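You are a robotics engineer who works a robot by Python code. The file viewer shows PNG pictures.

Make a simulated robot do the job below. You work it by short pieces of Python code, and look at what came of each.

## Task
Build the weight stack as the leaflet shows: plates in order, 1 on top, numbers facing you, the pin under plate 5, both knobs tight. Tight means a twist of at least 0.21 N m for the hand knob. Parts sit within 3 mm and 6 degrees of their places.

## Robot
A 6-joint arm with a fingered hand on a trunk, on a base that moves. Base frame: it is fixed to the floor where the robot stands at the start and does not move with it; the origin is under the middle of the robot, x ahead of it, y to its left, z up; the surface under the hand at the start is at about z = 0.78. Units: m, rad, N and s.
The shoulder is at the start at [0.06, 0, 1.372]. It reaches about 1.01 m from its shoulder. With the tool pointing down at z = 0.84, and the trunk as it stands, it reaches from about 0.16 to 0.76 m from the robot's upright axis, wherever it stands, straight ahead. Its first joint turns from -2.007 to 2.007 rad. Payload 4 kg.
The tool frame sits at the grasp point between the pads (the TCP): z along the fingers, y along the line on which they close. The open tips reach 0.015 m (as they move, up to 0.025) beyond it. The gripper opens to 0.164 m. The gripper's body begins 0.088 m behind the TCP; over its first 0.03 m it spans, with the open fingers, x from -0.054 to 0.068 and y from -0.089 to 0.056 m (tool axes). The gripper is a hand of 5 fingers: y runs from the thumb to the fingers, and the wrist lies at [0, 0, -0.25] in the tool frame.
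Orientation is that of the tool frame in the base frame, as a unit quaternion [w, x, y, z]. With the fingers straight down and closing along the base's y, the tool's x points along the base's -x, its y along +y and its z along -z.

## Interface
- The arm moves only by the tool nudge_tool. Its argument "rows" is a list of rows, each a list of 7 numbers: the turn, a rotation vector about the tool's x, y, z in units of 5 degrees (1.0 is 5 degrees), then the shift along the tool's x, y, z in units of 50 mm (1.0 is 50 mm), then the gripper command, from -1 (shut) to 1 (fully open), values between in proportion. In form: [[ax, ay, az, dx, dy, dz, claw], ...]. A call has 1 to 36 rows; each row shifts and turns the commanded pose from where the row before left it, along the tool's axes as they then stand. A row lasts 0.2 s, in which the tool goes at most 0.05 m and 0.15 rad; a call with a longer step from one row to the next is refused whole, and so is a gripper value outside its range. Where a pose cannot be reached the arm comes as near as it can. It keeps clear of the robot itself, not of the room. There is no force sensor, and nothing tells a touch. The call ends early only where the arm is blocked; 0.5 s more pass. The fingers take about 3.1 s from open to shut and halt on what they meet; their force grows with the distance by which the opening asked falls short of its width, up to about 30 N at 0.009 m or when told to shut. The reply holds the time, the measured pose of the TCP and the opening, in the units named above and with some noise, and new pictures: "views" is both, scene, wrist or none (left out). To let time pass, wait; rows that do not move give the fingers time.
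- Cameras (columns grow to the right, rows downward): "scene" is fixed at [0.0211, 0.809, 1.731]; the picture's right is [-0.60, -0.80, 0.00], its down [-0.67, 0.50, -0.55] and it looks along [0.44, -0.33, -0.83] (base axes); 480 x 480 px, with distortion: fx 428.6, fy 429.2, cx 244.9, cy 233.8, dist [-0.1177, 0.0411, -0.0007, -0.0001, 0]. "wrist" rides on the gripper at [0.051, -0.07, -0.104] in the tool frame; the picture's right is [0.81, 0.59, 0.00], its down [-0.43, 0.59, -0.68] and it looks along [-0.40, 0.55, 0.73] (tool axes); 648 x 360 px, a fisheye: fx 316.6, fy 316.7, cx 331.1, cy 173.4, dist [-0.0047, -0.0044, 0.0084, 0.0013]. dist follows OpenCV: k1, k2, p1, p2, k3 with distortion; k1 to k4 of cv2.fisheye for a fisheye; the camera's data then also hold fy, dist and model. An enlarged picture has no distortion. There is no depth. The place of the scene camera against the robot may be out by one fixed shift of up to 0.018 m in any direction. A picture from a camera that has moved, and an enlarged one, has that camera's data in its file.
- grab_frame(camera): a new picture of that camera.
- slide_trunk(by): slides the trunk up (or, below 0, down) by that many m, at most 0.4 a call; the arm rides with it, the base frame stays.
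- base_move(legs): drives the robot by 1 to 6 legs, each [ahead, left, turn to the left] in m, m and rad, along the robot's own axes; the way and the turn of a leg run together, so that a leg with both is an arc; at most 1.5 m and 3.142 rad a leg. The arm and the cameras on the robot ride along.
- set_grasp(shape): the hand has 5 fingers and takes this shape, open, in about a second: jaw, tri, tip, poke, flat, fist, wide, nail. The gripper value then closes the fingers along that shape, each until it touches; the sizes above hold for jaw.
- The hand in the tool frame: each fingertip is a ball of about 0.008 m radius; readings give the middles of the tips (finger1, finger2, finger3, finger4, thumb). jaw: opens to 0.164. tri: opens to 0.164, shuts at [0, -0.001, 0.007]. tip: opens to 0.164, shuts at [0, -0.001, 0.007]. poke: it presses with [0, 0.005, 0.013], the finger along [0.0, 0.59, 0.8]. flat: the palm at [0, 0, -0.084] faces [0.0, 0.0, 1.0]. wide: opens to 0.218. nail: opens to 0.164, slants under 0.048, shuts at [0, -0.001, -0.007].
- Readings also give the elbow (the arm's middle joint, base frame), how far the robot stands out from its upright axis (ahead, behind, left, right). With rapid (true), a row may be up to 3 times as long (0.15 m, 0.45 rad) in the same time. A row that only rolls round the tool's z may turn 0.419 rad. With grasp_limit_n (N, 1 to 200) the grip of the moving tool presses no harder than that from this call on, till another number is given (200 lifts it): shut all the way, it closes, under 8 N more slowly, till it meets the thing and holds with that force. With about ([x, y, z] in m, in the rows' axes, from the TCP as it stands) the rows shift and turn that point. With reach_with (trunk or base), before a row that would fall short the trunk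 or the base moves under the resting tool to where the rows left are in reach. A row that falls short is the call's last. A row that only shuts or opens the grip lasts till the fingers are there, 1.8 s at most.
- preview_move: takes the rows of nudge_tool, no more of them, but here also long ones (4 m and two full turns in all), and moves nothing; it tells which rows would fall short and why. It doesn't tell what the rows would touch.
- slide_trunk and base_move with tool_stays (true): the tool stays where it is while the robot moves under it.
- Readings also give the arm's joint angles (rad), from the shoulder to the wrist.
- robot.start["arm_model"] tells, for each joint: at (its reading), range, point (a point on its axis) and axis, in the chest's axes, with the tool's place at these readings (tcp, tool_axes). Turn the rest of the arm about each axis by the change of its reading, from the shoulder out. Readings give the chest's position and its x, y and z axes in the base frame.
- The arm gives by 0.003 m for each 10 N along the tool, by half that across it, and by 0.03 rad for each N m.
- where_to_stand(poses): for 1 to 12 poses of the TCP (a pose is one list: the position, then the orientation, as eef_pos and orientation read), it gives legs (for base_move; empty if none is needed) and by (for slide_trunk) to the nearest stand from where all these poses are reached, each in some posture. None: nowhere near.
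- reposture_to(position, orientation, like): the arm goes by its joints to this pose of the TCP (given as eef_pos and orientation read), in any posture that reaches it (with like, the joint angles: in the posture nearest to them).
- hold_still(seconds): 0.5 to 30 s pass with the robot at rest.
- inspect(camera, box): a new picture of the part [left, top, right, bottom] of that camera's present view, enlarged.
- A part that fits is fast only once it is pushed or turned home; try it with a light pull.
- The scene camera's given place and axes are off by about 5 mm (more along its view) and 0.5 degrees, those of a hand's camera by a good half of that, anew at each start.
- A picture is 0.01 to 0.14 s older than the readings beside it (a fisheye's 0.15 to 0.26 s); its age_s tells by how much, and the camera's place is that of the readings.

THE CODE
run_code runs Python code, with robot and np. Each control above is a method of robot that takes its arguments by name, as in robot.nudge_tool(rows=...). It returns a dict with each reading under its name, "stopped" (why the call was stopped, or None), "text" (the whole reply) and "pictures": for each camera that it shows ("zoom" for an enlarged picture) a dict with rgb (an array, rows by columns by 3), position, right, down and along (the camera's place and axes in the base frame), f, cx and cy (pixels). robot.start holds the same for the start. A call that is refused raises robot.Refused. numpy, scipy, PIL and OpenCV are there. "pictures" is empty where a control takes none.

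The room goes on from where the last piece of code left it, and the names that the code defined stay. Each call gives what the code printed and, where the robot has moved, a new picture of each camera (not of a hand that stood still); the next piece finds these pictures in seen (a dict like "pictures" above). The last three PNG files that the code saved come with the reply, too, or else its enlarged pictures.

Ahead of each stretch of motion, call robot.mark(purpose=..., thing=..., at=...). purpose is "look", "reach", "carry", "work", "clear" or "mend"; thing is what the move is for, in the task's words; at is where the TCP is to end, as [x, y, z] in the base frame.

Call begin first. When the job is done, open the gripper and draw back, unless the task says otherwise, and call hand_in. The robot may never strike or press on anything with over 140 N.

Request:
begin()

```text
The code runs in /workdir/runs/start0.
time: 0.0
eef_pos: [0.4226, 0.425, 1.1725]
orientation: [-0.001, 0.0, 1.0, -0.001]
gripper_width: 0.164
shape: jaw
fingertips: [[0.0846, -0.0284, 0.0068], [0.0524, 0.0723, 0.007], [-0.0532, 0.0732, 0.007], [-0.0853, -0.0286, 0.0072], [-0.0006, -0.0906, 0.0069]]
joint angles: [-0.862, 0.555, 0.0, 1.705, 0.002, 0.881, -0.709]
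elbow: [0.202, 0.1642, 1.6503]
trunk travel left (down, up): [-0.9, 0.09]
robot x, y, heading: [0.0009, -0.0042, 0.0]
stands out: [0.519, 0.308, 0.51, 0.308]
chest position: [0.0018, 0.0035, 1.3713]
chest axes: [[1.0, 0.0, -0.001], [0.0, 1.0, -0.0025], [0.001, 0.0025, 1.0]]
at 0 s; pictures: scene, wrist
```

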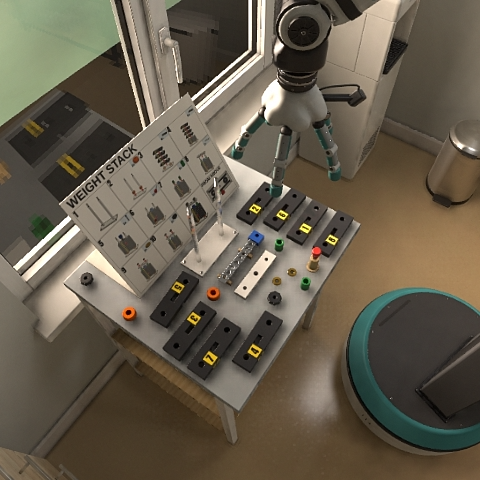

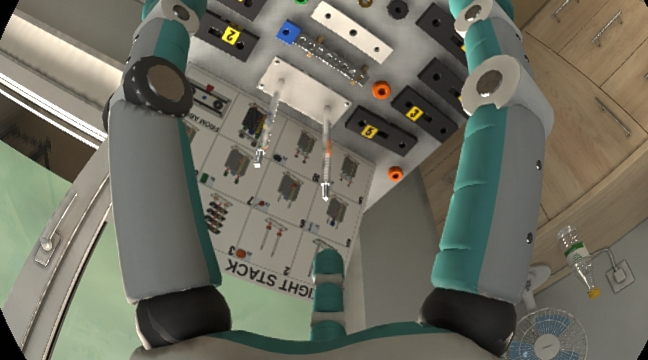

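```python
import json
print({k:(v if k!='pictures' else None) for k,v in robot.start.items()})
from PIL import Image
def save(im,name):
    Image.fromarray(np.asarray(im).astype(np.uint8)).save(name)
r=robot.inspect(camera='scene',box=[55,90,245,300])
z=r['pictures']['zoom']; print({k:v for k,v in z.items() if k!='rgb'}, z['rgb'].shape)
save(z['rgb'],'a.png')
r=robot.inspect(camera='scene',box=[190,170,370,350])
save(r['pictures']['zoom']['rgb'],'b.png')
r=robot.inspect(camera='scene',box=[60,220,300,410])
save(r['pictures']['zoom']['rgb'],'c.png')
```

```text
{'stopped': None, 'text': 'time: 0.0\neef_pos: [0.4226, 0.425, 1.1725]\norientation: [-0.001, 0.0, 1.0, -0.001]\ngripper_width: 0.164\nshape: jaw\nfingertips: [[0.0846, -0.0284, 0.0068], [0.0524, 0.0723, 0.007], [-0.0532, 0.0732, 0.007], [-0.0853, -0.0286, 0.0072], [-0.0006, -0.0906, 0.0069]]\njoint angles: [-0.862, 0.555, 0.0, 1.705, 0.002, 0.881, -0.709]\nelbow: [0.202, 0.1642, 1.6503]\ntrunk travel left (down, up): [-0.9, 0.09]\nrobot x, y, heading: [0.0009, -0.0042, 0.0]\nstands out: [0.519, 0.308, 0.51, 0.308]\nchest position: [0.0018, 0.0035, 1.3713]\nchest axes: [[1.0, 0.0, -0.001], [0.0, 1.0, -0.0025], [0.001, 0.0025, 1.0]]', 'time': 0.0, 'eef_pos': [0.4226, 0.425, 1.1725], 'orientation': [-0.001, 0.0, 1.0, -0.001], 'gripper_width': 0.164, 'shape': 'jaw', 'fingertips': [[0.0846, -0.0284, 0.0068], [0.0524, 0.0723, 0.007], [-0.0532, 0.0732, 0.007], [-0.0853, -0.0286, 0.0072], [-0.0006, -0.0906, 0.0069]], 'joint angles': [-0.862, 0.555, 0.0, 1.705, 0.002, 0.881, -0.709], 'elbow': [0.202, 0.1642, 1.6503], 'trunk travel left (down, up)': [-0.9, 0.09], 'robot x, y, heading': [0.0009, -0.0042, 0.0], 'stands out': [0.519, 0.308, 0.51, 0.308], 'chest position': [0.0018, 0.0035, 1.3713], 'chest axes': [[1.0, 0.0, -0.001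], [0.0, 1.0, -0.0025], [0.001, 0.0025, 1.0]], 'pictures': None, 'arm_model': {'at': [-0.86272, 0.55432, 0.0, 1.70536, 0.00122, 0.88069, -0.70878], 'range': [[-1.95477, 1.95477], [-0.31416, 2.70526], [0.0, 0.0], [0.03491, 2.56563], [-2.86234, 2.86234], [-1.41372, 1.41372], [-3.00197, 3.00197]], 'point': [[0.0587, -0.0031, -0.0996], [0.0586, -0.0034, 0.0004], [0.0948, 0.0387, 0.0905], [0.2006, 0.1622, 0.2804], [0.2817, 0.257, 0.2285], [0.4199, 0.4186, 0.0543], [0.42, 0.4189, -0.0157]], 'axis': [[0.001, 0.0025, -1.0], [-0.7597, 0.6503, 0.0008], [0.0, 0.0, 0.0], [-0.7597, 0.6503, 0.0008], [0.5026, 0.588, -0.6337], [-0.7592, 0.6509, 0.0017], [0.0011, 0.0039, -1.0]], 'slides': [False, False, False, False, False, False, False], 'tcp': [0.4202, 0.4196, -0.1957], 'tool_axes': [[-1.0, -0.0001, -0.0011], [-0.0001, 1.0, 0.0039], [0.0011, 0.0039, -1.0]]}}
{'position': array([0.0211, 0.809 , 1.731 ]), 'right': array([-0.5992, -0.8006,  0.    ]), 'down': array([-0.6662,  0.4986, -0.5546]), 'along': array([ 0.444 , -0.3323, -0.8321]), 'f': 950.7, 'cx': 457.8, 'cy': 329.3, 'age_s': 0.077} (480, 480, 3)
at 0 s; pictures: a.png, b.png, c.png
```

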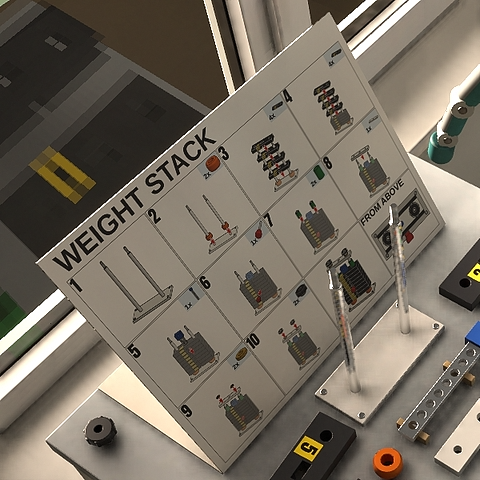

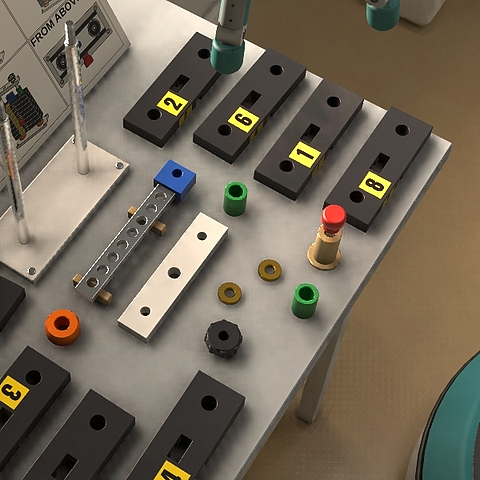

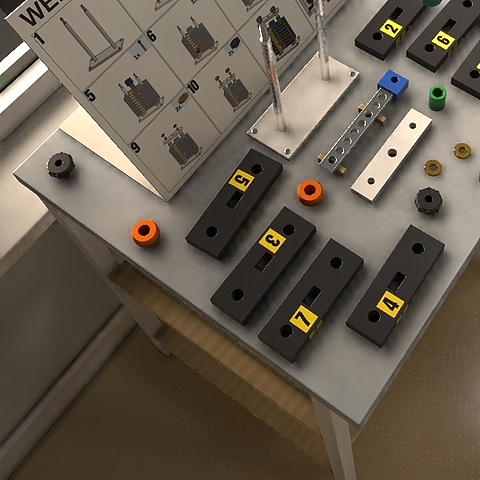

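```python
import cv2
def zoom(cam,box):
    return robot.inspect(camera=cam,box=list(box))['pictures']['zoom']
def big(z,s=2):
    return cv2.resize(z['rgb'],None,fx=s,fy=s,interpolation=cv2.INTER_CUBIC)
save(big(zoom('scene',[70,150,160,240])),'a.png')
save(big(zoom('scene',[140,95,230,185])),'b.png')
save(big(zoom('scene',[105,200,195,290])),'c.png')
```

```text
at 0 s; pictures: a.png, b.png, c.png
```

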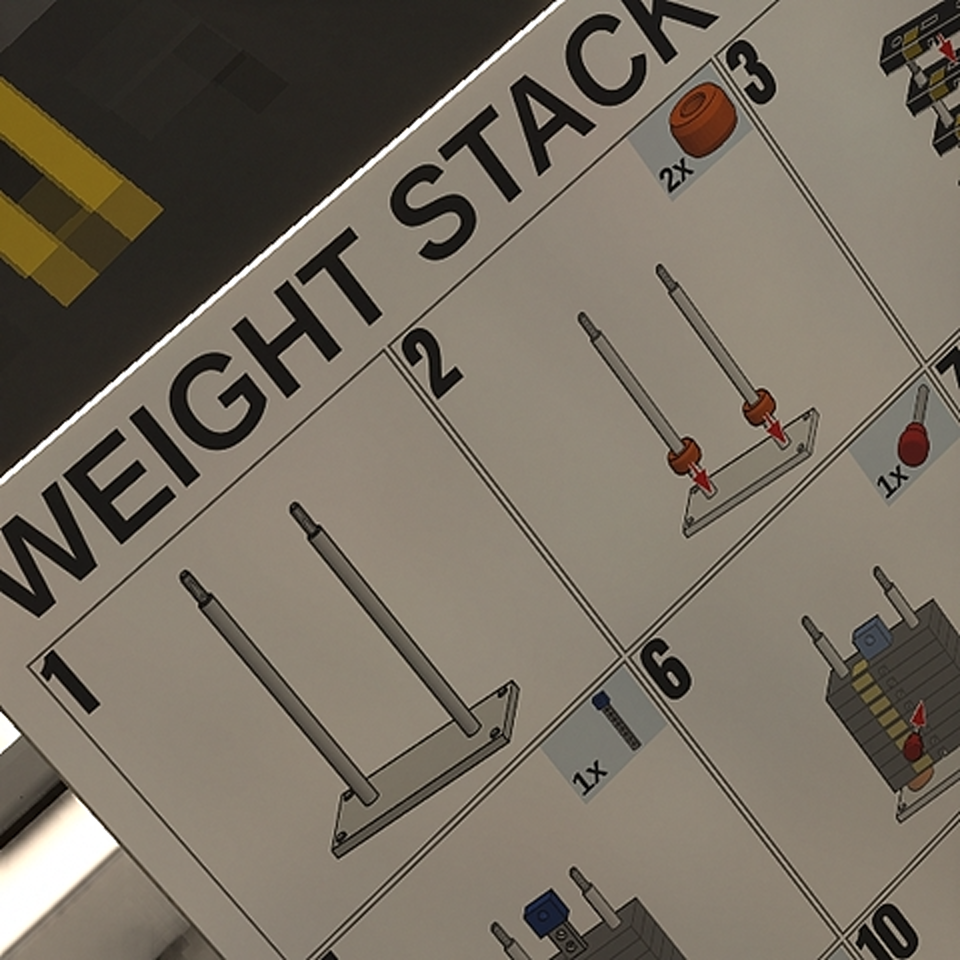

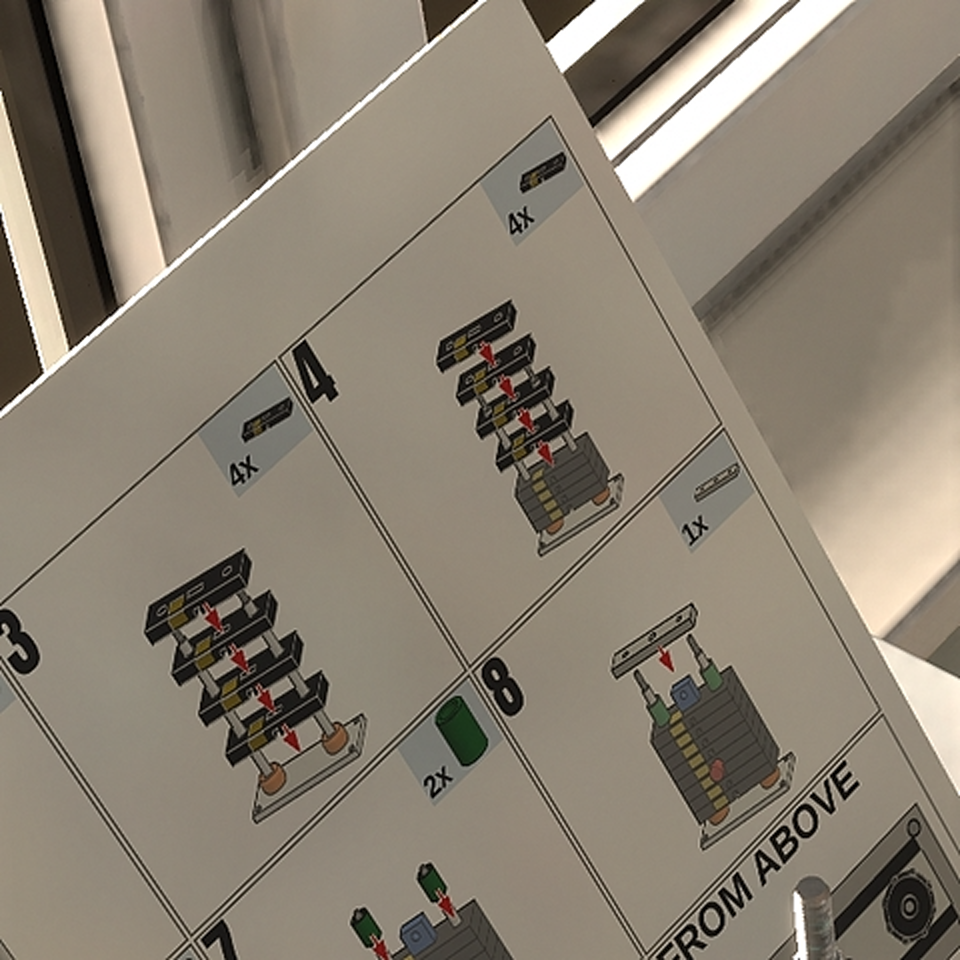

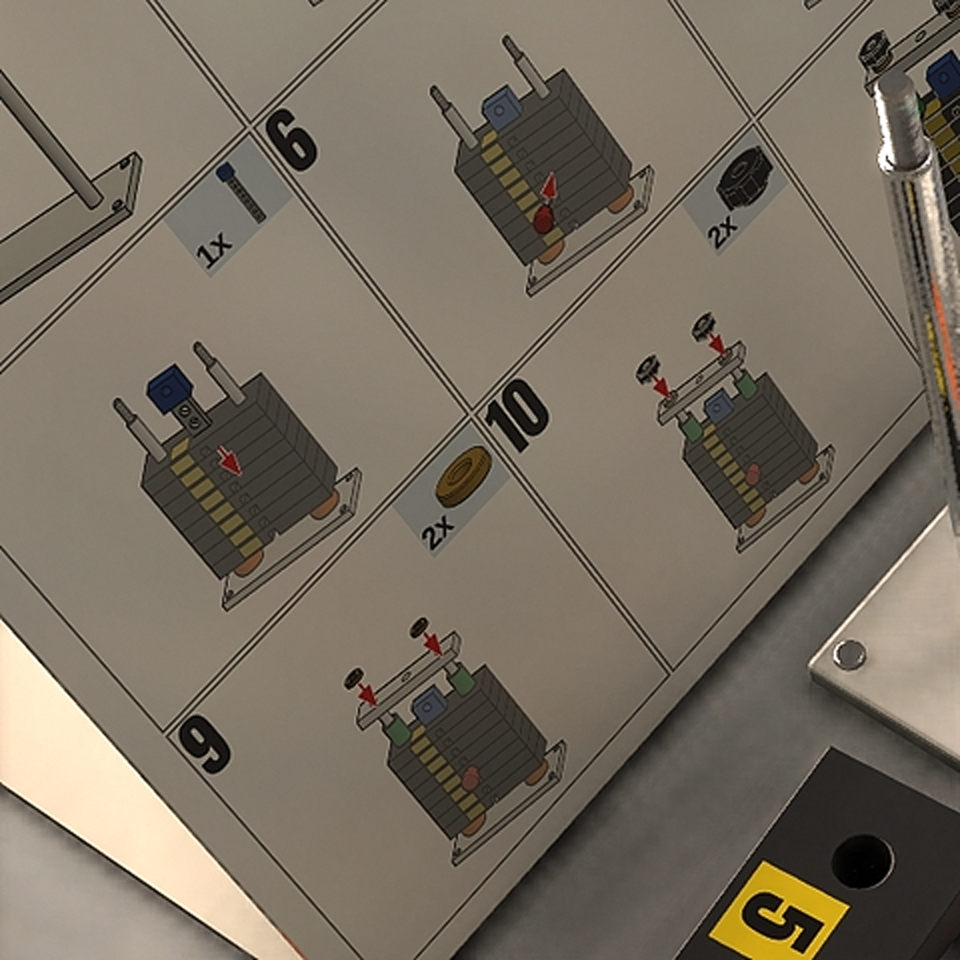

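```python
save(big(zoom('scene',[160,150,245,235])),'a.png')
z=zoom('wrist',[180,70,380,290]); print(z['rgb'].shape); save(np.rot90(big(z),2),'b.png')
z=zoom('wrist',[180,0,480,130]); print(z['rgb'].shape); save(np.rot90(big(z),2),'c.png')
```

```text
(648, 648, 3)
(648, 648, 3)
at 0 s; pictures: a.png, b.png, c.png
```

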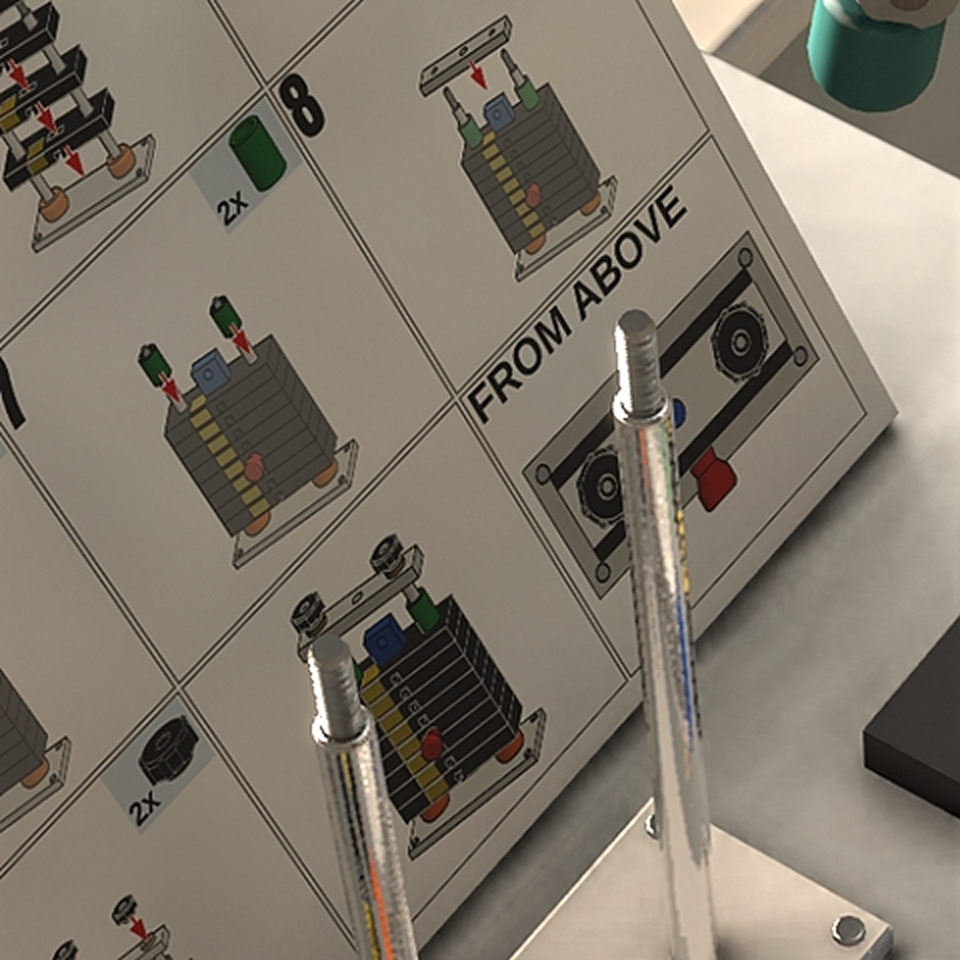

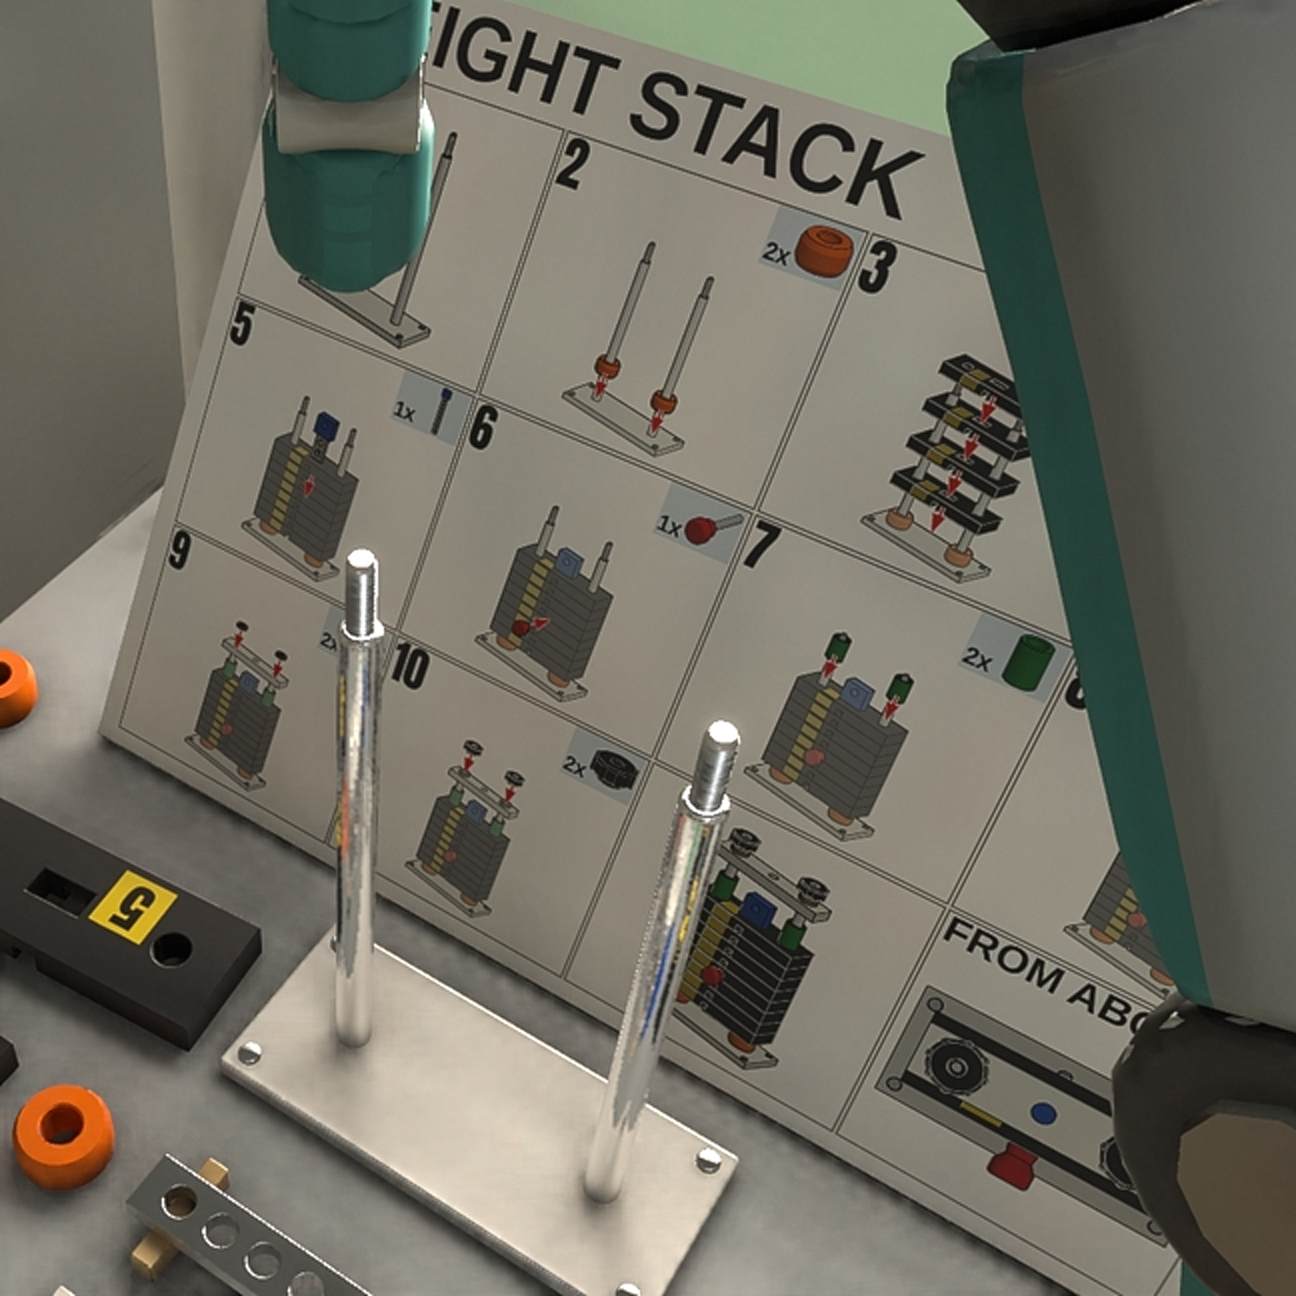

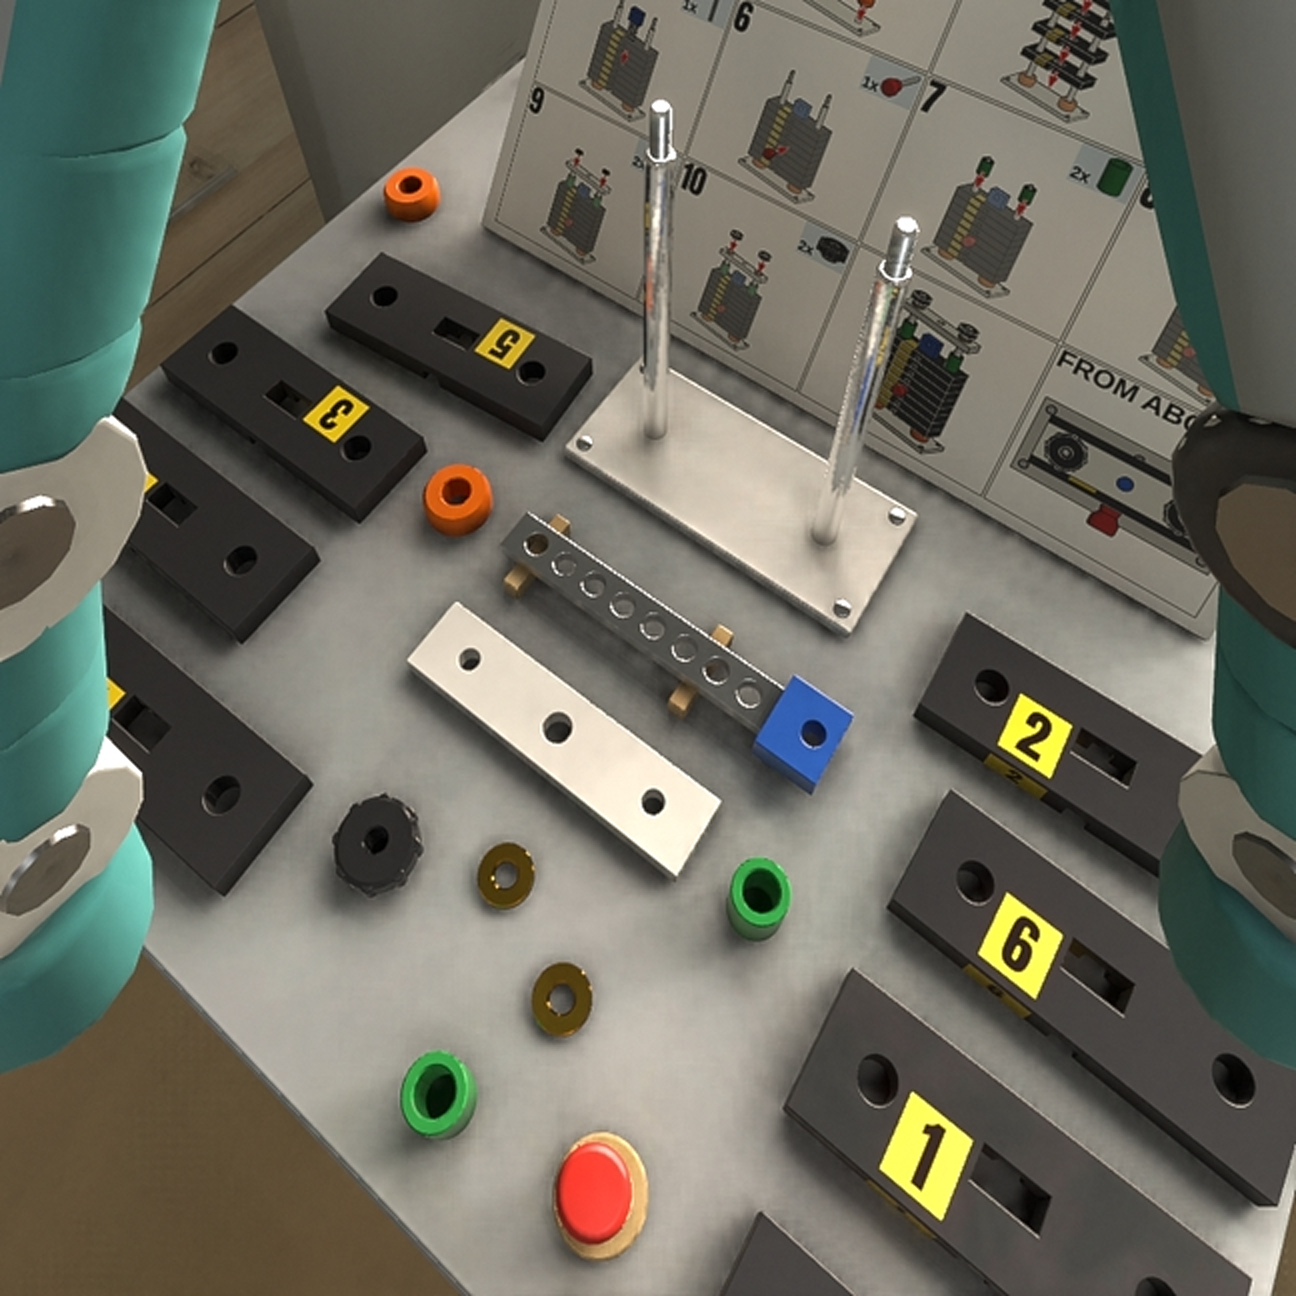

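```python
import os
for i in range(4):
    r=robot.grab_frame(camera='wrist')
    p=r['pictures']['wrist']
    print({k:v for k,v in p.items() if k!='rgb'})
print(r.keys()); print(r['text'])
r=robot.grab_frame(camera='scene');p=r['pictures']['scene']
print({k:v for k,v in p.items() if k!='rgb'})
z=zoom('wrist',[260,40,360,140]);print({k:v for k,v in z.items() if k!='rgb'})
z=zoom('wrist',[260,40,360,140]);print({k:v for k,v in z.items() if k!='rgb'})
print(os.listdir('.'))
print([m for m in dir(robot) if not m.startswith('_')])
```

```text
{'position': array([0.3723, 0.3544, 1.2774]), 'right': array([-0.8097,  0.5869,  0.0013]), 'down': array([0.4335, 0.5966, 0.6753]), 'along': array([ 0.3956,  0.5474, -0.7375]), 'f': 316.6, 'cx': 331.1, 'cy': 173.4, 'fy': 316.7, 'dist': array([-0.0047, -0.0044,  0.0084,  0.0013]), 'model': 'fisheye', 'age_s': 0.209}
{'position': array([0.3723, 0.3544, 1.2774]), 'right': array([-0.8097,  0.5869,  0.0013]), 'down': array([0.4335, 0.5966, 0.6753]), 'along': array([ 0.3956,  0.5474, -0.7375]), 'f': 316.6, 'cx': 331.1, 'cy': 173.4, 'fy': 316.7, 'dist': array([-0.0047, -0.0044,  0.0084,  0.0013]), 'model': 'fisheye', 'age_s': 0.209}
{'position': array([0.3723, 0.3544, 1.2774]), 'right': array([-0.8097,  0.5869,  0.0013]), 'down': array([0.4335, 0.5966, 0.6753]), 'along': array([ 0.3956,  0.5474, -0.7375]), 'f': 316.6, 'cx': 331.1, 'cy': 173.4, 'fy': 316.7, 'dist': array([-0.0047, -0.0044,  0.0084,  0.0013]), 'model': 'fisheye', 'age_s': 0.209}
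{'position': array([0.3723, 0.3544, 1.2774]), 'right': array([-0.8097,  0.5869,  0.0013]), 'down': array([0.4335, 0.5966, 0.6753]), 'along': array([ 0.3956,  0.5474, -0.7375]), 'f': 316.6, 'cx': 331.1, 'cy': 173.4, 'fy': 316.7, 'dist': array([-0.0047, -0.0044,  0.0084,  0.0013]), 'model': 'fisheye', 'age_s': 0.209}
dict_keys(['stopped', 'text', 'taken', 'pictures'])
taken
{'position': array([0.0211, 0.809 , 1.731 ]), 'right': array([-0.5992, -0.8006,  0.    ]), 'down': array([-0.6662,  0.4986, -0.5546]), 'along': array([ 0.444 , -0.3323, -0.8321]), 'f': 428.6, 'cx': 244.9, 'cy': 233.8, 'fy': 429.2, 'dist': array([-1.177e-01,  4.110e-02, -7.000e-04, -1.000e-04,  0.000e+00]), 'model': 'radial', 'age_s': 0.077}
{'position': array([0.3723, 0.3544, 1.2774]), 'right': array([-0.8097,  0.5869,  0.0013]), 'down': array([0.4335, 0.5966, 0.6753]), 'along': array([ 0.3956,  0.5474, -0.7375]), 'f': 1845.3, 'cx': 458.6, 'cy': 843.2, 'age_s': 0.209}
{'position': array([0.3723, 0.3544, 1.2774]), 'right': array([-0.8097,  0.5869,  0.0013]), 'down': array([0.4335, 0.5966, 0.6753]), 'along': array([ 0.3956,  0.5474, -0.7375]), 'f': 1845.3, 'cx': 458.6, 'cy': 843.2, 'age_s': 0.209}
['now.json', '.link', '.new', 'a.png', '.mark', 'c.png', '.shown', 'printed.txt', 'pics', 'b.png']
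['Refused', 'start']
at 0 s; pictures: 016_zoom.png, 017_zoom.png
```

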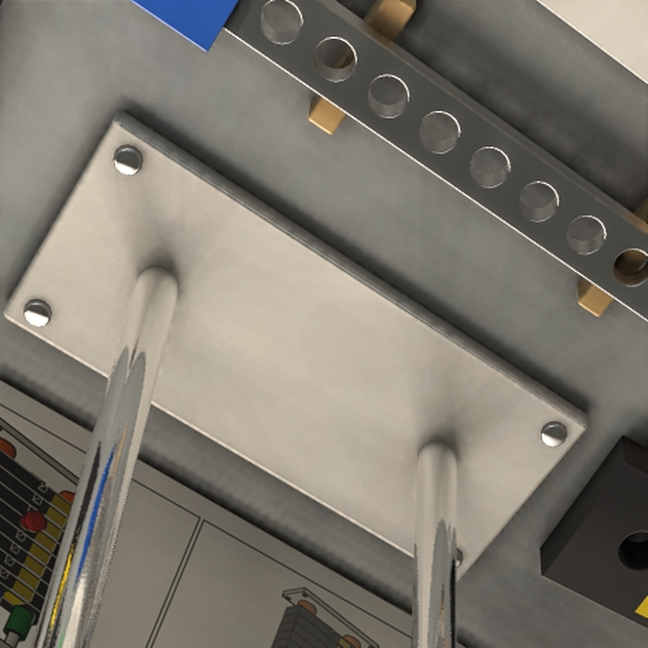

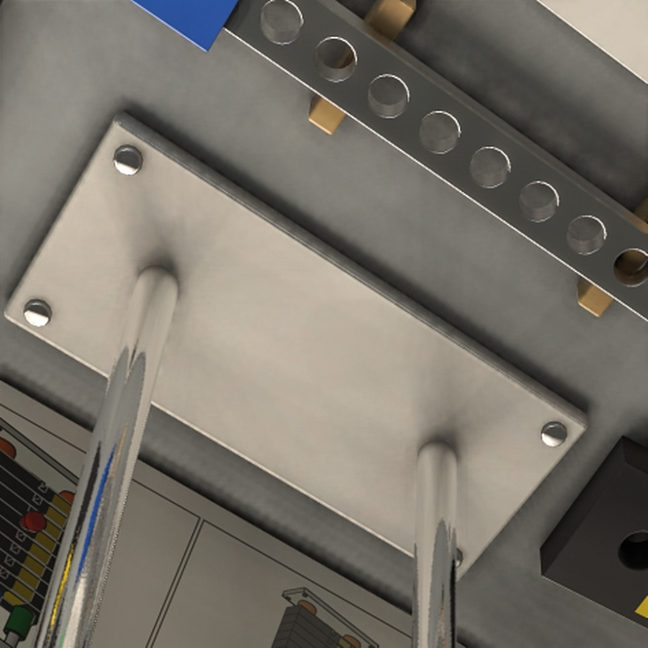

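```python
lib = r'''
import numpy as np, cv2, pickle, time
from PIL import Image
from scipy.spatial.transform import Rotation as Rot
np.set_printoptions(precision=4,suppress=True,linewidth=160)
def save(im,name):
    Image.fromarray(np.ascontiguousarray(np.asarray(im)).astype(np.uint8)).save(name)
def camR(p): return np.array([p['right'],p['down'],p['along']],float).T
def proj(p,P):
    P=np.asarray(P,float); sh=P.shape[:-1]; P=P.reshape(-1,3)
    c=(P-np.asarray(p['position']))@camR(p)
    zz=np.where(c[:,2]>1e-4,c[:,2],1e-4)
    x=c[:,0]/zz;y=c[:,1]/zz
    m=p.get('model'); f=p['f']; fy=p.get('fy',f)
    if m=='fisheye':
        r=np.hypot(c[:,0],c[:,1])+1e-12; t=np.arctan2(r,c[:,2]); k=p['dist']
        td=t*(1+k[0]*t**2+k[1]*t**4+k[2]*t**6+k[3]*t**8)
        x=c[:,0]/r*td;y=c[:,1]/r*td
    elif m=='radial':
        k1,k2,p1,p2,k3=p['dist']; r2=x*x+y*y; d=1+k1*r2+k2*r2**2+k3*r2**3
        x,y=x*d+2*p1*x*y+p2*(r2+2*x*x), y*d+p1*(r2+2*y*y)+2*p2*x*y
    return np.stack([f*x+p['cx'],fy*y+p['cy']],-1).reshape(sh+(2,))
def ray(p,u,v):
    m=p.get('model'); f=p['f']; fy=p.get('fy',f)
    K=np.array([[f,0,p['cx']],[0,fy,p['cy']],[0,0,1.]])
    if m=='fisheye':
        x,y=cv2.fisheye.undistortPoints(np.array([[[u,v]]],float),K,np.asarray(p['dist'],float))[0,0]
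    elif m=='radial':
        x,y=cv2.undistortPoints(np.array([[[u,v]]],float),K,np.asarray(p['dist'],float))[0,0]
    else: x=(u-p['cx'])/f;y=(v-p['cy'])/fy
    d=camR(p)@np.array([x,y,1.]); return d/np.linalg.norm(d)
def onz(p,u,v,z):
    d=ray(p,u,v);o=np.asarray(p['position']);return o+d*(z-o[2])/d[2]
def tri(rays):
    A=np.zeros((3,3));b=np.zeros(3)
    for o,d in rays:
        M=np.eye(3)-np.outer(d,d);A+=M;b+=M@np.asarray(o)
    X=np.linalg.solve(A,b)
    return X,[np.linalg.norm(np.cross(X-o,d)) for o,d in rays]
def warp(pics,G):
    out=np.zeros(G.shape[:2]+(3,),np.uint8); best=np.full(G.shape[:2],-1e9)
    for p in pics:
        uv=proj(p,G).astype(np.float32); h,w=p['rgb'].shape[:2]
        m=np.minimum(np.minimum(uv[...,0],w-1-uv[...,0]),np.minimum(uv[...,1],h-1-uv[...,1]))
        ok=(m>=0)
        m=m+p['f']*10
        im=cv2.remap(p['rgb'],uv[...,0],uv[...,1],cv2.INTER_CUBIC)
        s=ok&(m>best); out[s]=im[s]; best[s]=m[s]
    return out
def topgrid(x0,x1,y0,y1,z,res):
    # picture up = +x, picture left = +y
    xs=x1-np.arange(int(round((x1-x0)/res)))*res; ys=y1-np.arange(int(round((y1-y0)/res)))*res
    G=np.zeros((len(xs),len(ys),3));G[...,0]=xs[:,None];G[...,1]=ys[None,:];G[...,2]=z
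    return G
def top(pics,x0,x1,y0,y1,z,res=0.0005,grid=0.05,gam=1.0):
    im=warp(pics,topgrid(x0,x1,y0,y1,z,res))
    if gam!=1: im=(255*(im/255.)**gam).astype(np.uint8)
    if grid:
        for x in np.arange(np.ceil(x0/grid)*grid,x1,grid):
            r=int(round((x1-x)/res)); cv2.line(im,(0,r),(14,r),(0,255,255),1); cv2.putText(im,'%.3f'%x,(16,r+4),0,0.4,(0,255,255),1)
            for y in np.arange(np.ceil(y0/grid)*grid,y1,grid):
                c=int(round((y1-y)/res)); cv2.drawMarker(im,(c,r),(0,255,255),cv2.MARKER_CROSS,5,1)
        for y in np.arange(np.ceil(y0/grid)*grid,y1,grid):
            c=int(round((y1-y)/res)); cv2.putText(im,'%.3f'%y,(c-18,12),0,0.4,(0,255,255),1)
    return im
'''
open('lib.py','w').write(lib); exec(lib)
def zoom(cam,box):
    return robot.inspect(camera=cam,box=[int(round(b)) for b in box])['pictures']['zoom']
S0=[]
for l in range(60,340,70):
    for t in range(160,400,70):
        S0.append(zoom('scene',[l,t,l+80,t+80]))
W0=[]
for l in range(150,500,85):
    for t in range(0,200,85):
        W0.append(zoom('wrist',[l,t,l+100,t+100]))
print(S0[0]['f'],W0[0]['f'])
save(top(S0,0.3,0.85,0.1,0.9,0.78,0.0006),'a.png')
save(top(W0,0.3,0.85,0.1,0.9,0.78,0.0006),'b.png')
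```

```text
2454.6 1386.7
at 0 s; pictures: a.png, b.png
```

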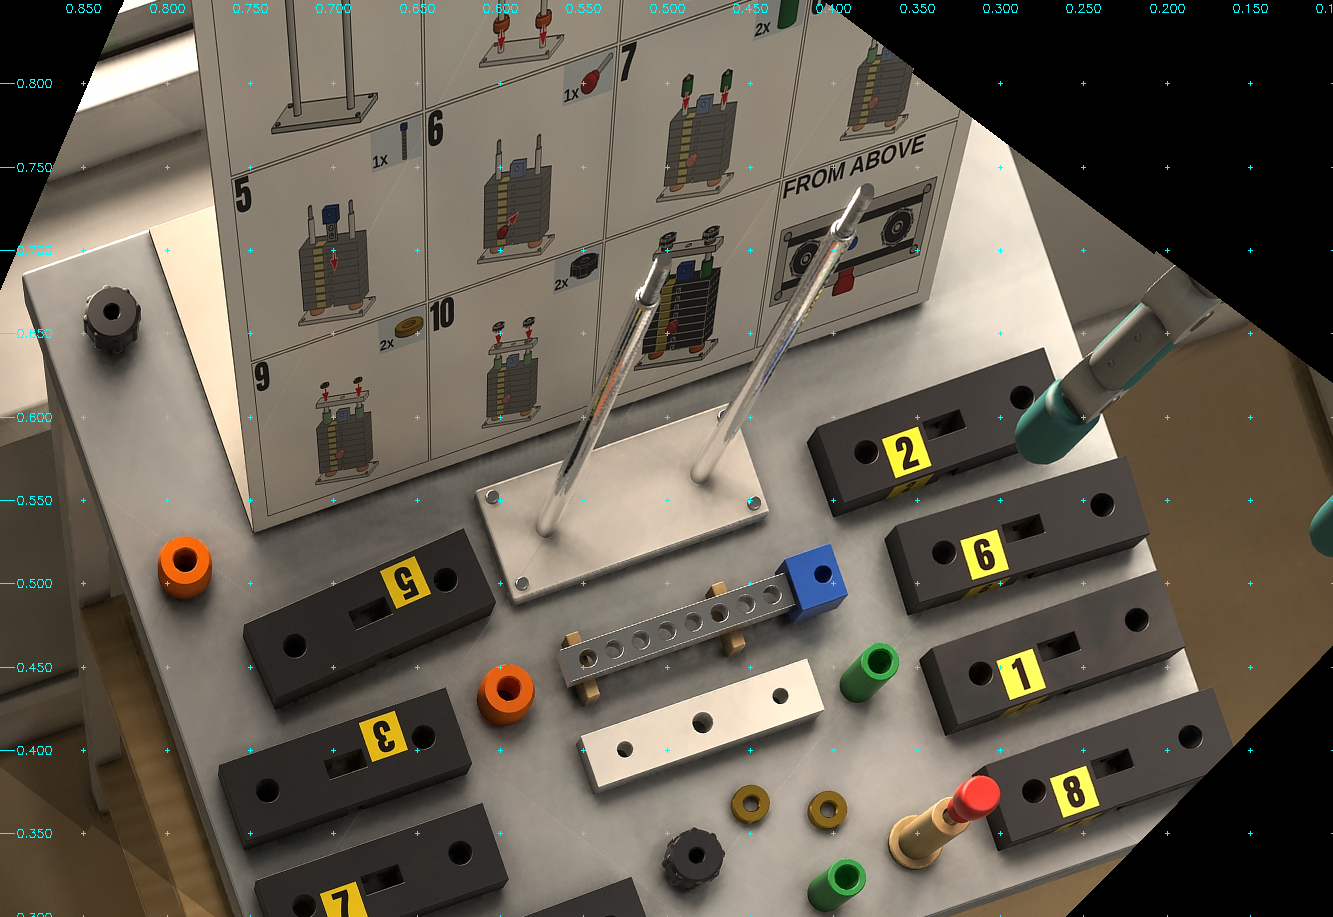

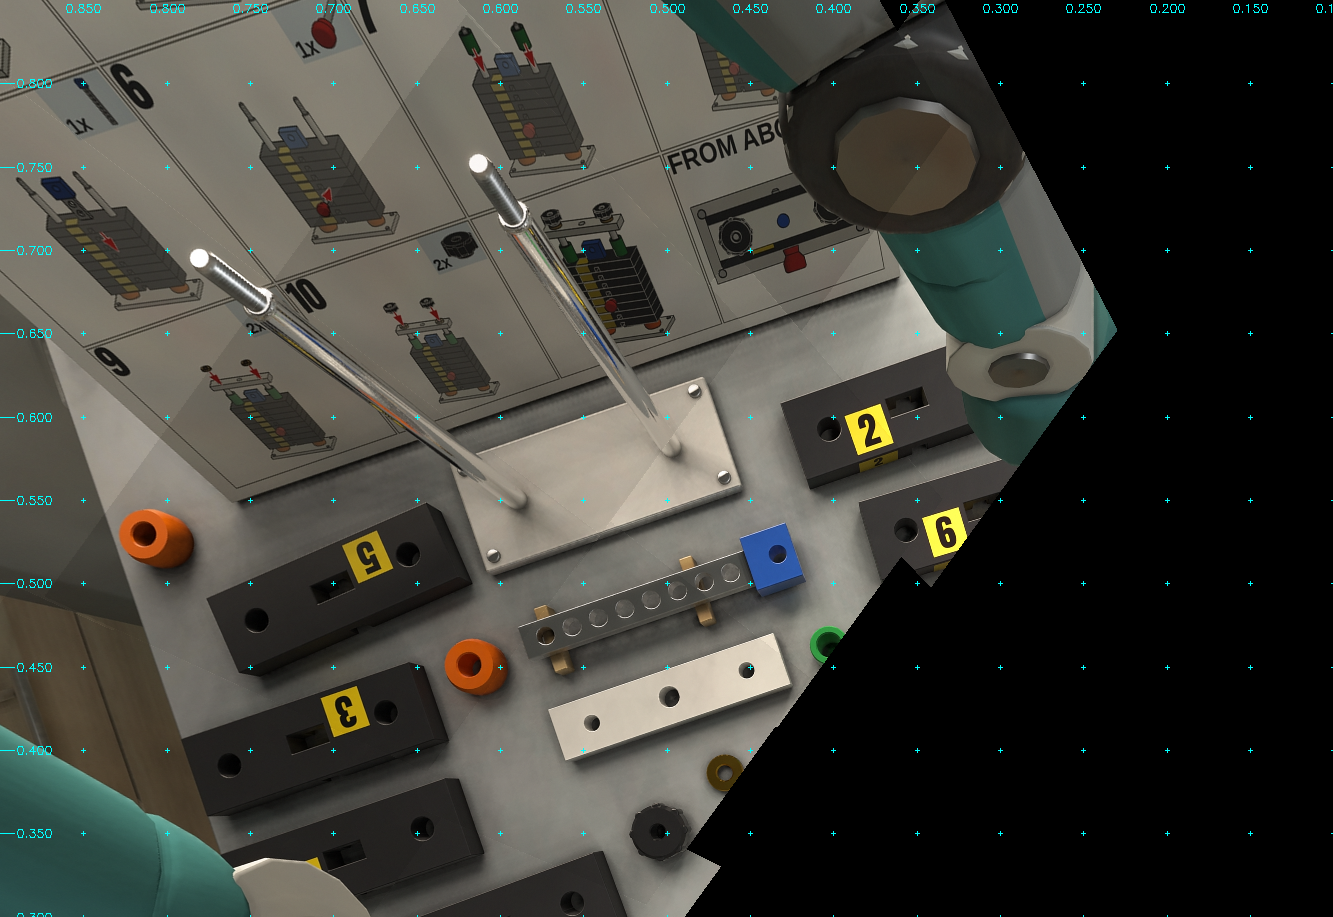

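```python
Sfull=robot.grab_frame(camera='scene')['pictures']['scene']
Wfull=robot.grab_frame(camera='wrist')['pictures']['wrist']
S1=[zoom('scene',[l,t,l+160,t+160]) for l in (0,110,220,320) for t in (110,220,320)]
save(top(S0+S1,0.05,0.95,0.05,1.0,0.78,0.0008),'a.png')
save(top(S1,-0.6,1.3,-0.5,1.6,0.0,0.002,grid=0.2,gam=0.7),'b.png')
z=zoom('scene',[170,240,420,480]); save((255*(big(z)/255.)**0.7),'c.png')
```

```text
at 0 s; pictures: a.png, b.png, c.png
```

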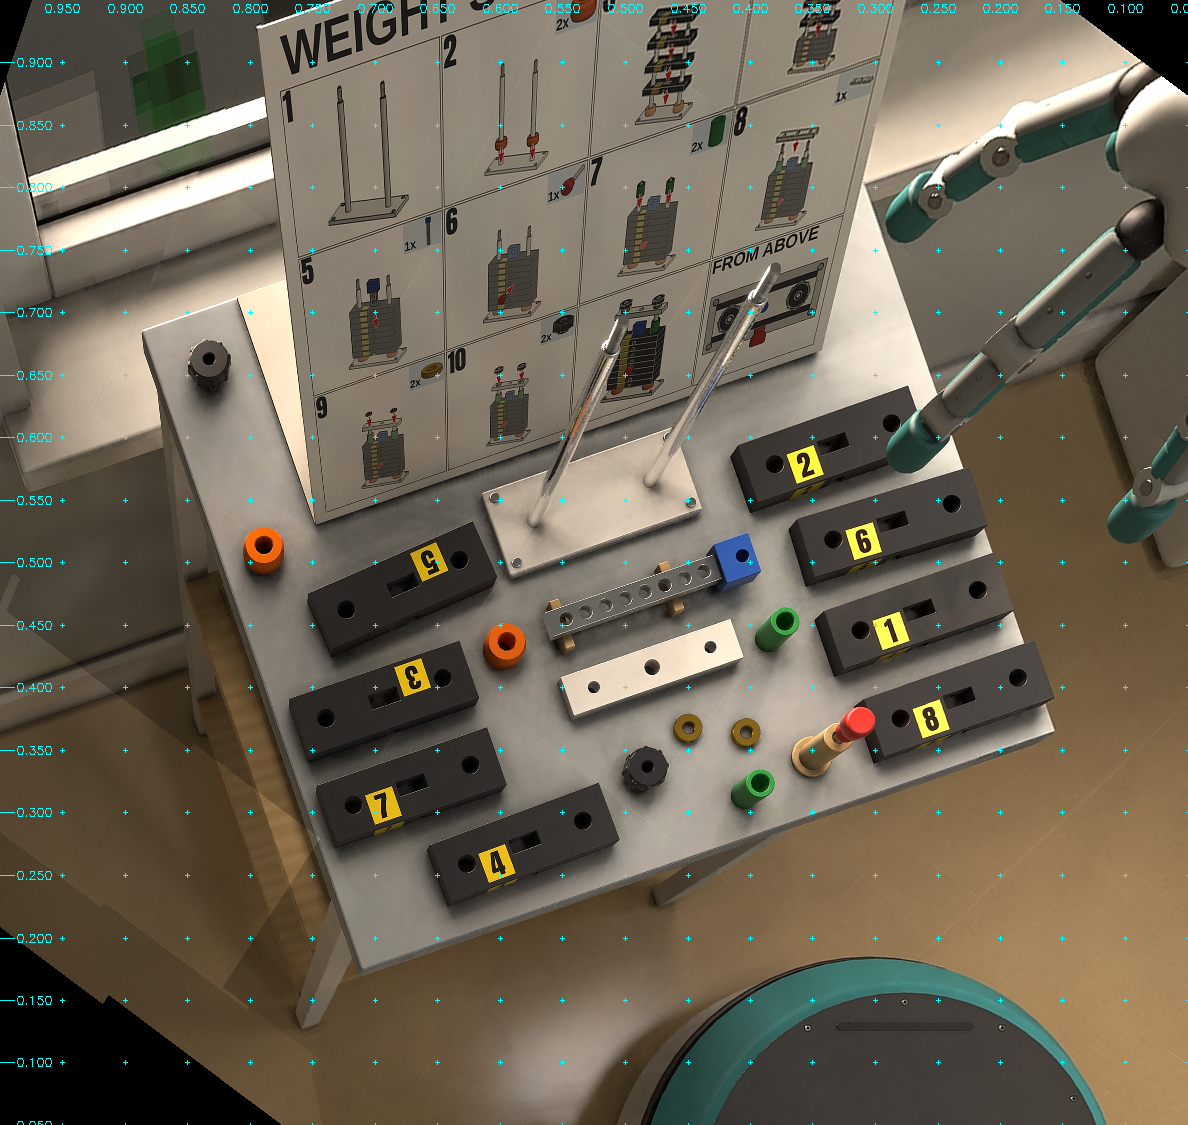

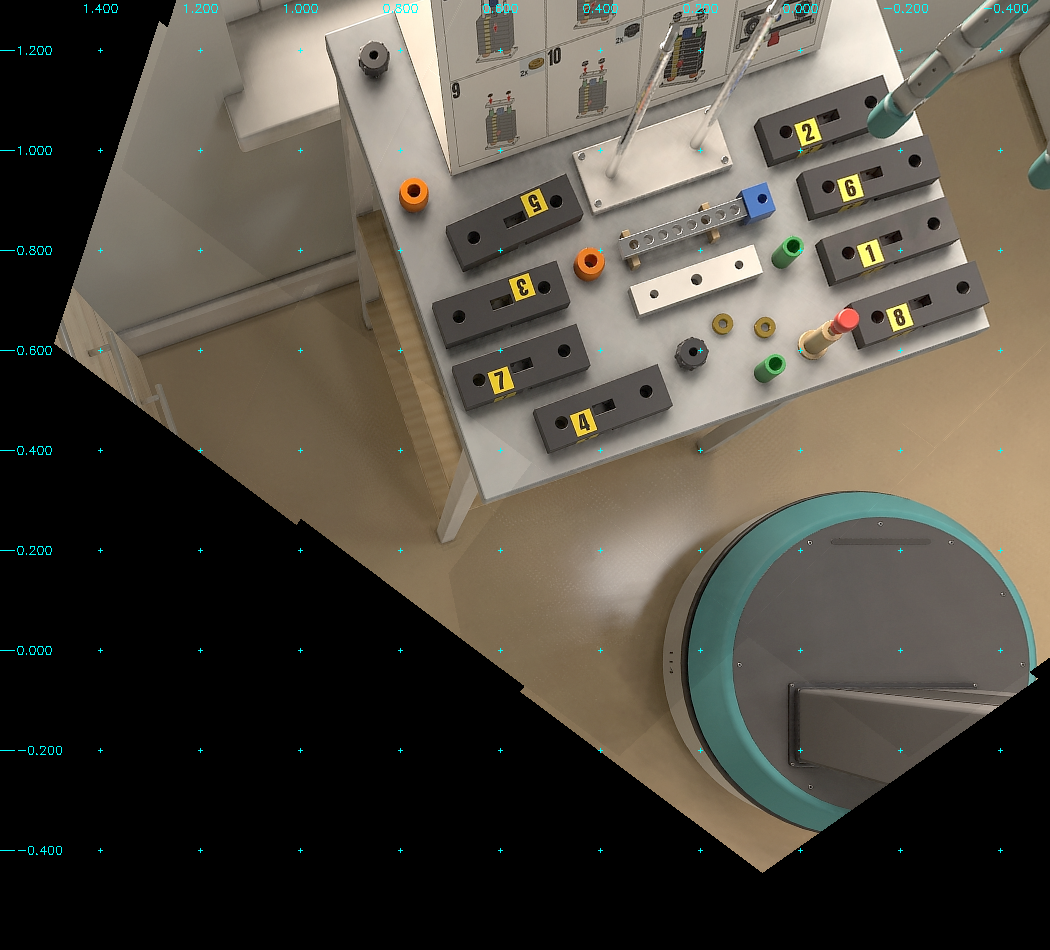

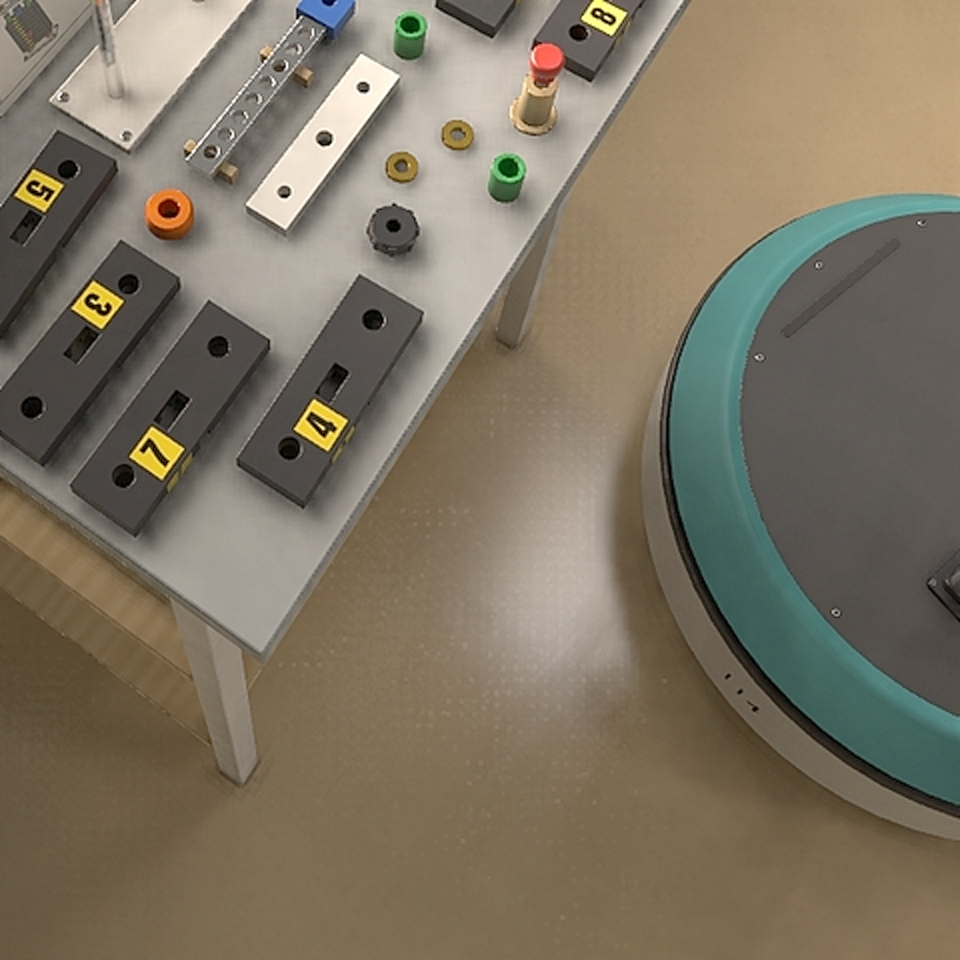

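```python
lib2=r'''
def q2R(q): return Rot.from_quat([q[1],q[2],q[3],q[0]]).as_matrix()
def R2q(R):
    q=Rot.from_matrix(R).as_quat(); return [float(q[3]),float(q[0]),float(q[1]),float(q[2])]
def rv2R(v): return Rot.from_rotvec(np.asarray(v,float)).as_matrix()
def R2rv(R): return Rot.from_matrix(R).as_rotvec()
def Rz(a): return rv2R([0,0,a])
def mkT(R,p):
    T=np.eye(4);T[:3,:3]=R;T[:3,3]=p;return T
def app(T,P): return np.asarray(P,float)@T[:3,:3].T+T[:3,3]
inv=np.linalg.inv
def readT(r): return mkT(q2R(r['orientation']),r['eef_pos'])
def draw(im,p,P,col=(0,255,0),s=1,closed=False,pts=False):
    uv=(proj(p,np.asarray(P,float).reshape(-1,3))+0.5)*s-0.5
    if pts:
        for a in uv: cv2.drawMarker(im,(int(round(a[0])),int(round(a[1]))),col,cv2.MARKER_CROSS,9,1)
    else: cv2.polylines(im,[np.round(uv*16).astype(np.int32)],closed,col,1,cv2.LINE_AA,4)
def ball(im,p,C,r,col=(255,0,0),s=1):
    d=np.asarray(C)-p['position'];d/=np.linalg.norm(d);a=np.cross(d,[0.3,0.2,1]);a/=np.linalg.norm(a);b=np.cross(d,a)
    t=np.linspace(0,2*np.pi,40)[:,None];draw(im,p,C+r*(np.cos(t)*a+np.sin(t)*b),col,s)
def big(z,s=2): return cv2.resize(z['rgb'],None,fx=s,fy=s,interpolation=cv2.INTER_CUBIC)
'''
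open('lib.py','a').write(lib2); exec(lib2)
T0=readT(robot.start); tips=app(T0,robot.start['fingertips'])
z=zoom('scene',[220,50,380,210]); im=big(z)
for t in tips: ball(im,z,t,0.008,s=2)
draw(im,z,app(T0,[[0.051,-0.07,-0.104],[0,0,-0.084],[0,0,-0.25]]),(255,255,0),2,pts=True)
save(im,'a.png'); Zhand=z
z2=zoom('scene',[255,130,345,220]); im=big(z2)
for t in tips: ball(im,z2,t,0.008,s=2)
save(im,'b.png'); Zhand2=z2
im=big(Wfull)
for t in tips: ball(im,Wfull,t,0.008,s=2)
save(im,'c.png')
print(robot.preview_move(rows=[[0,0,2,1,0,0,1],[0,0,2,1,0,0,1]]))
```

```text
{'stopped': None, 'text': 'every row is in reach\nfingertips at the last pose, as now bent (base frame): [[0.233, 0.436, 1.167], [0.297, 0.519, 1.167], [0.397, 0.483, 1.167], [0.392, 0.377, 1.167], [0.291, 0.348, 1.167]]', 'every row is in reach': '', 'fingertips at the last pose, as now bent (base frame)': [[0.233, 0.436, 1.167], [0.297, 0.519, 1.167], [0.397, 0.483, 1.167], [0.392, 0.377, 1.167], [0.291, 0.348, 1.167]], 'pictures': {}}
at 0 s; pictures: scene, wrist, a.png, b.png, c.png
```

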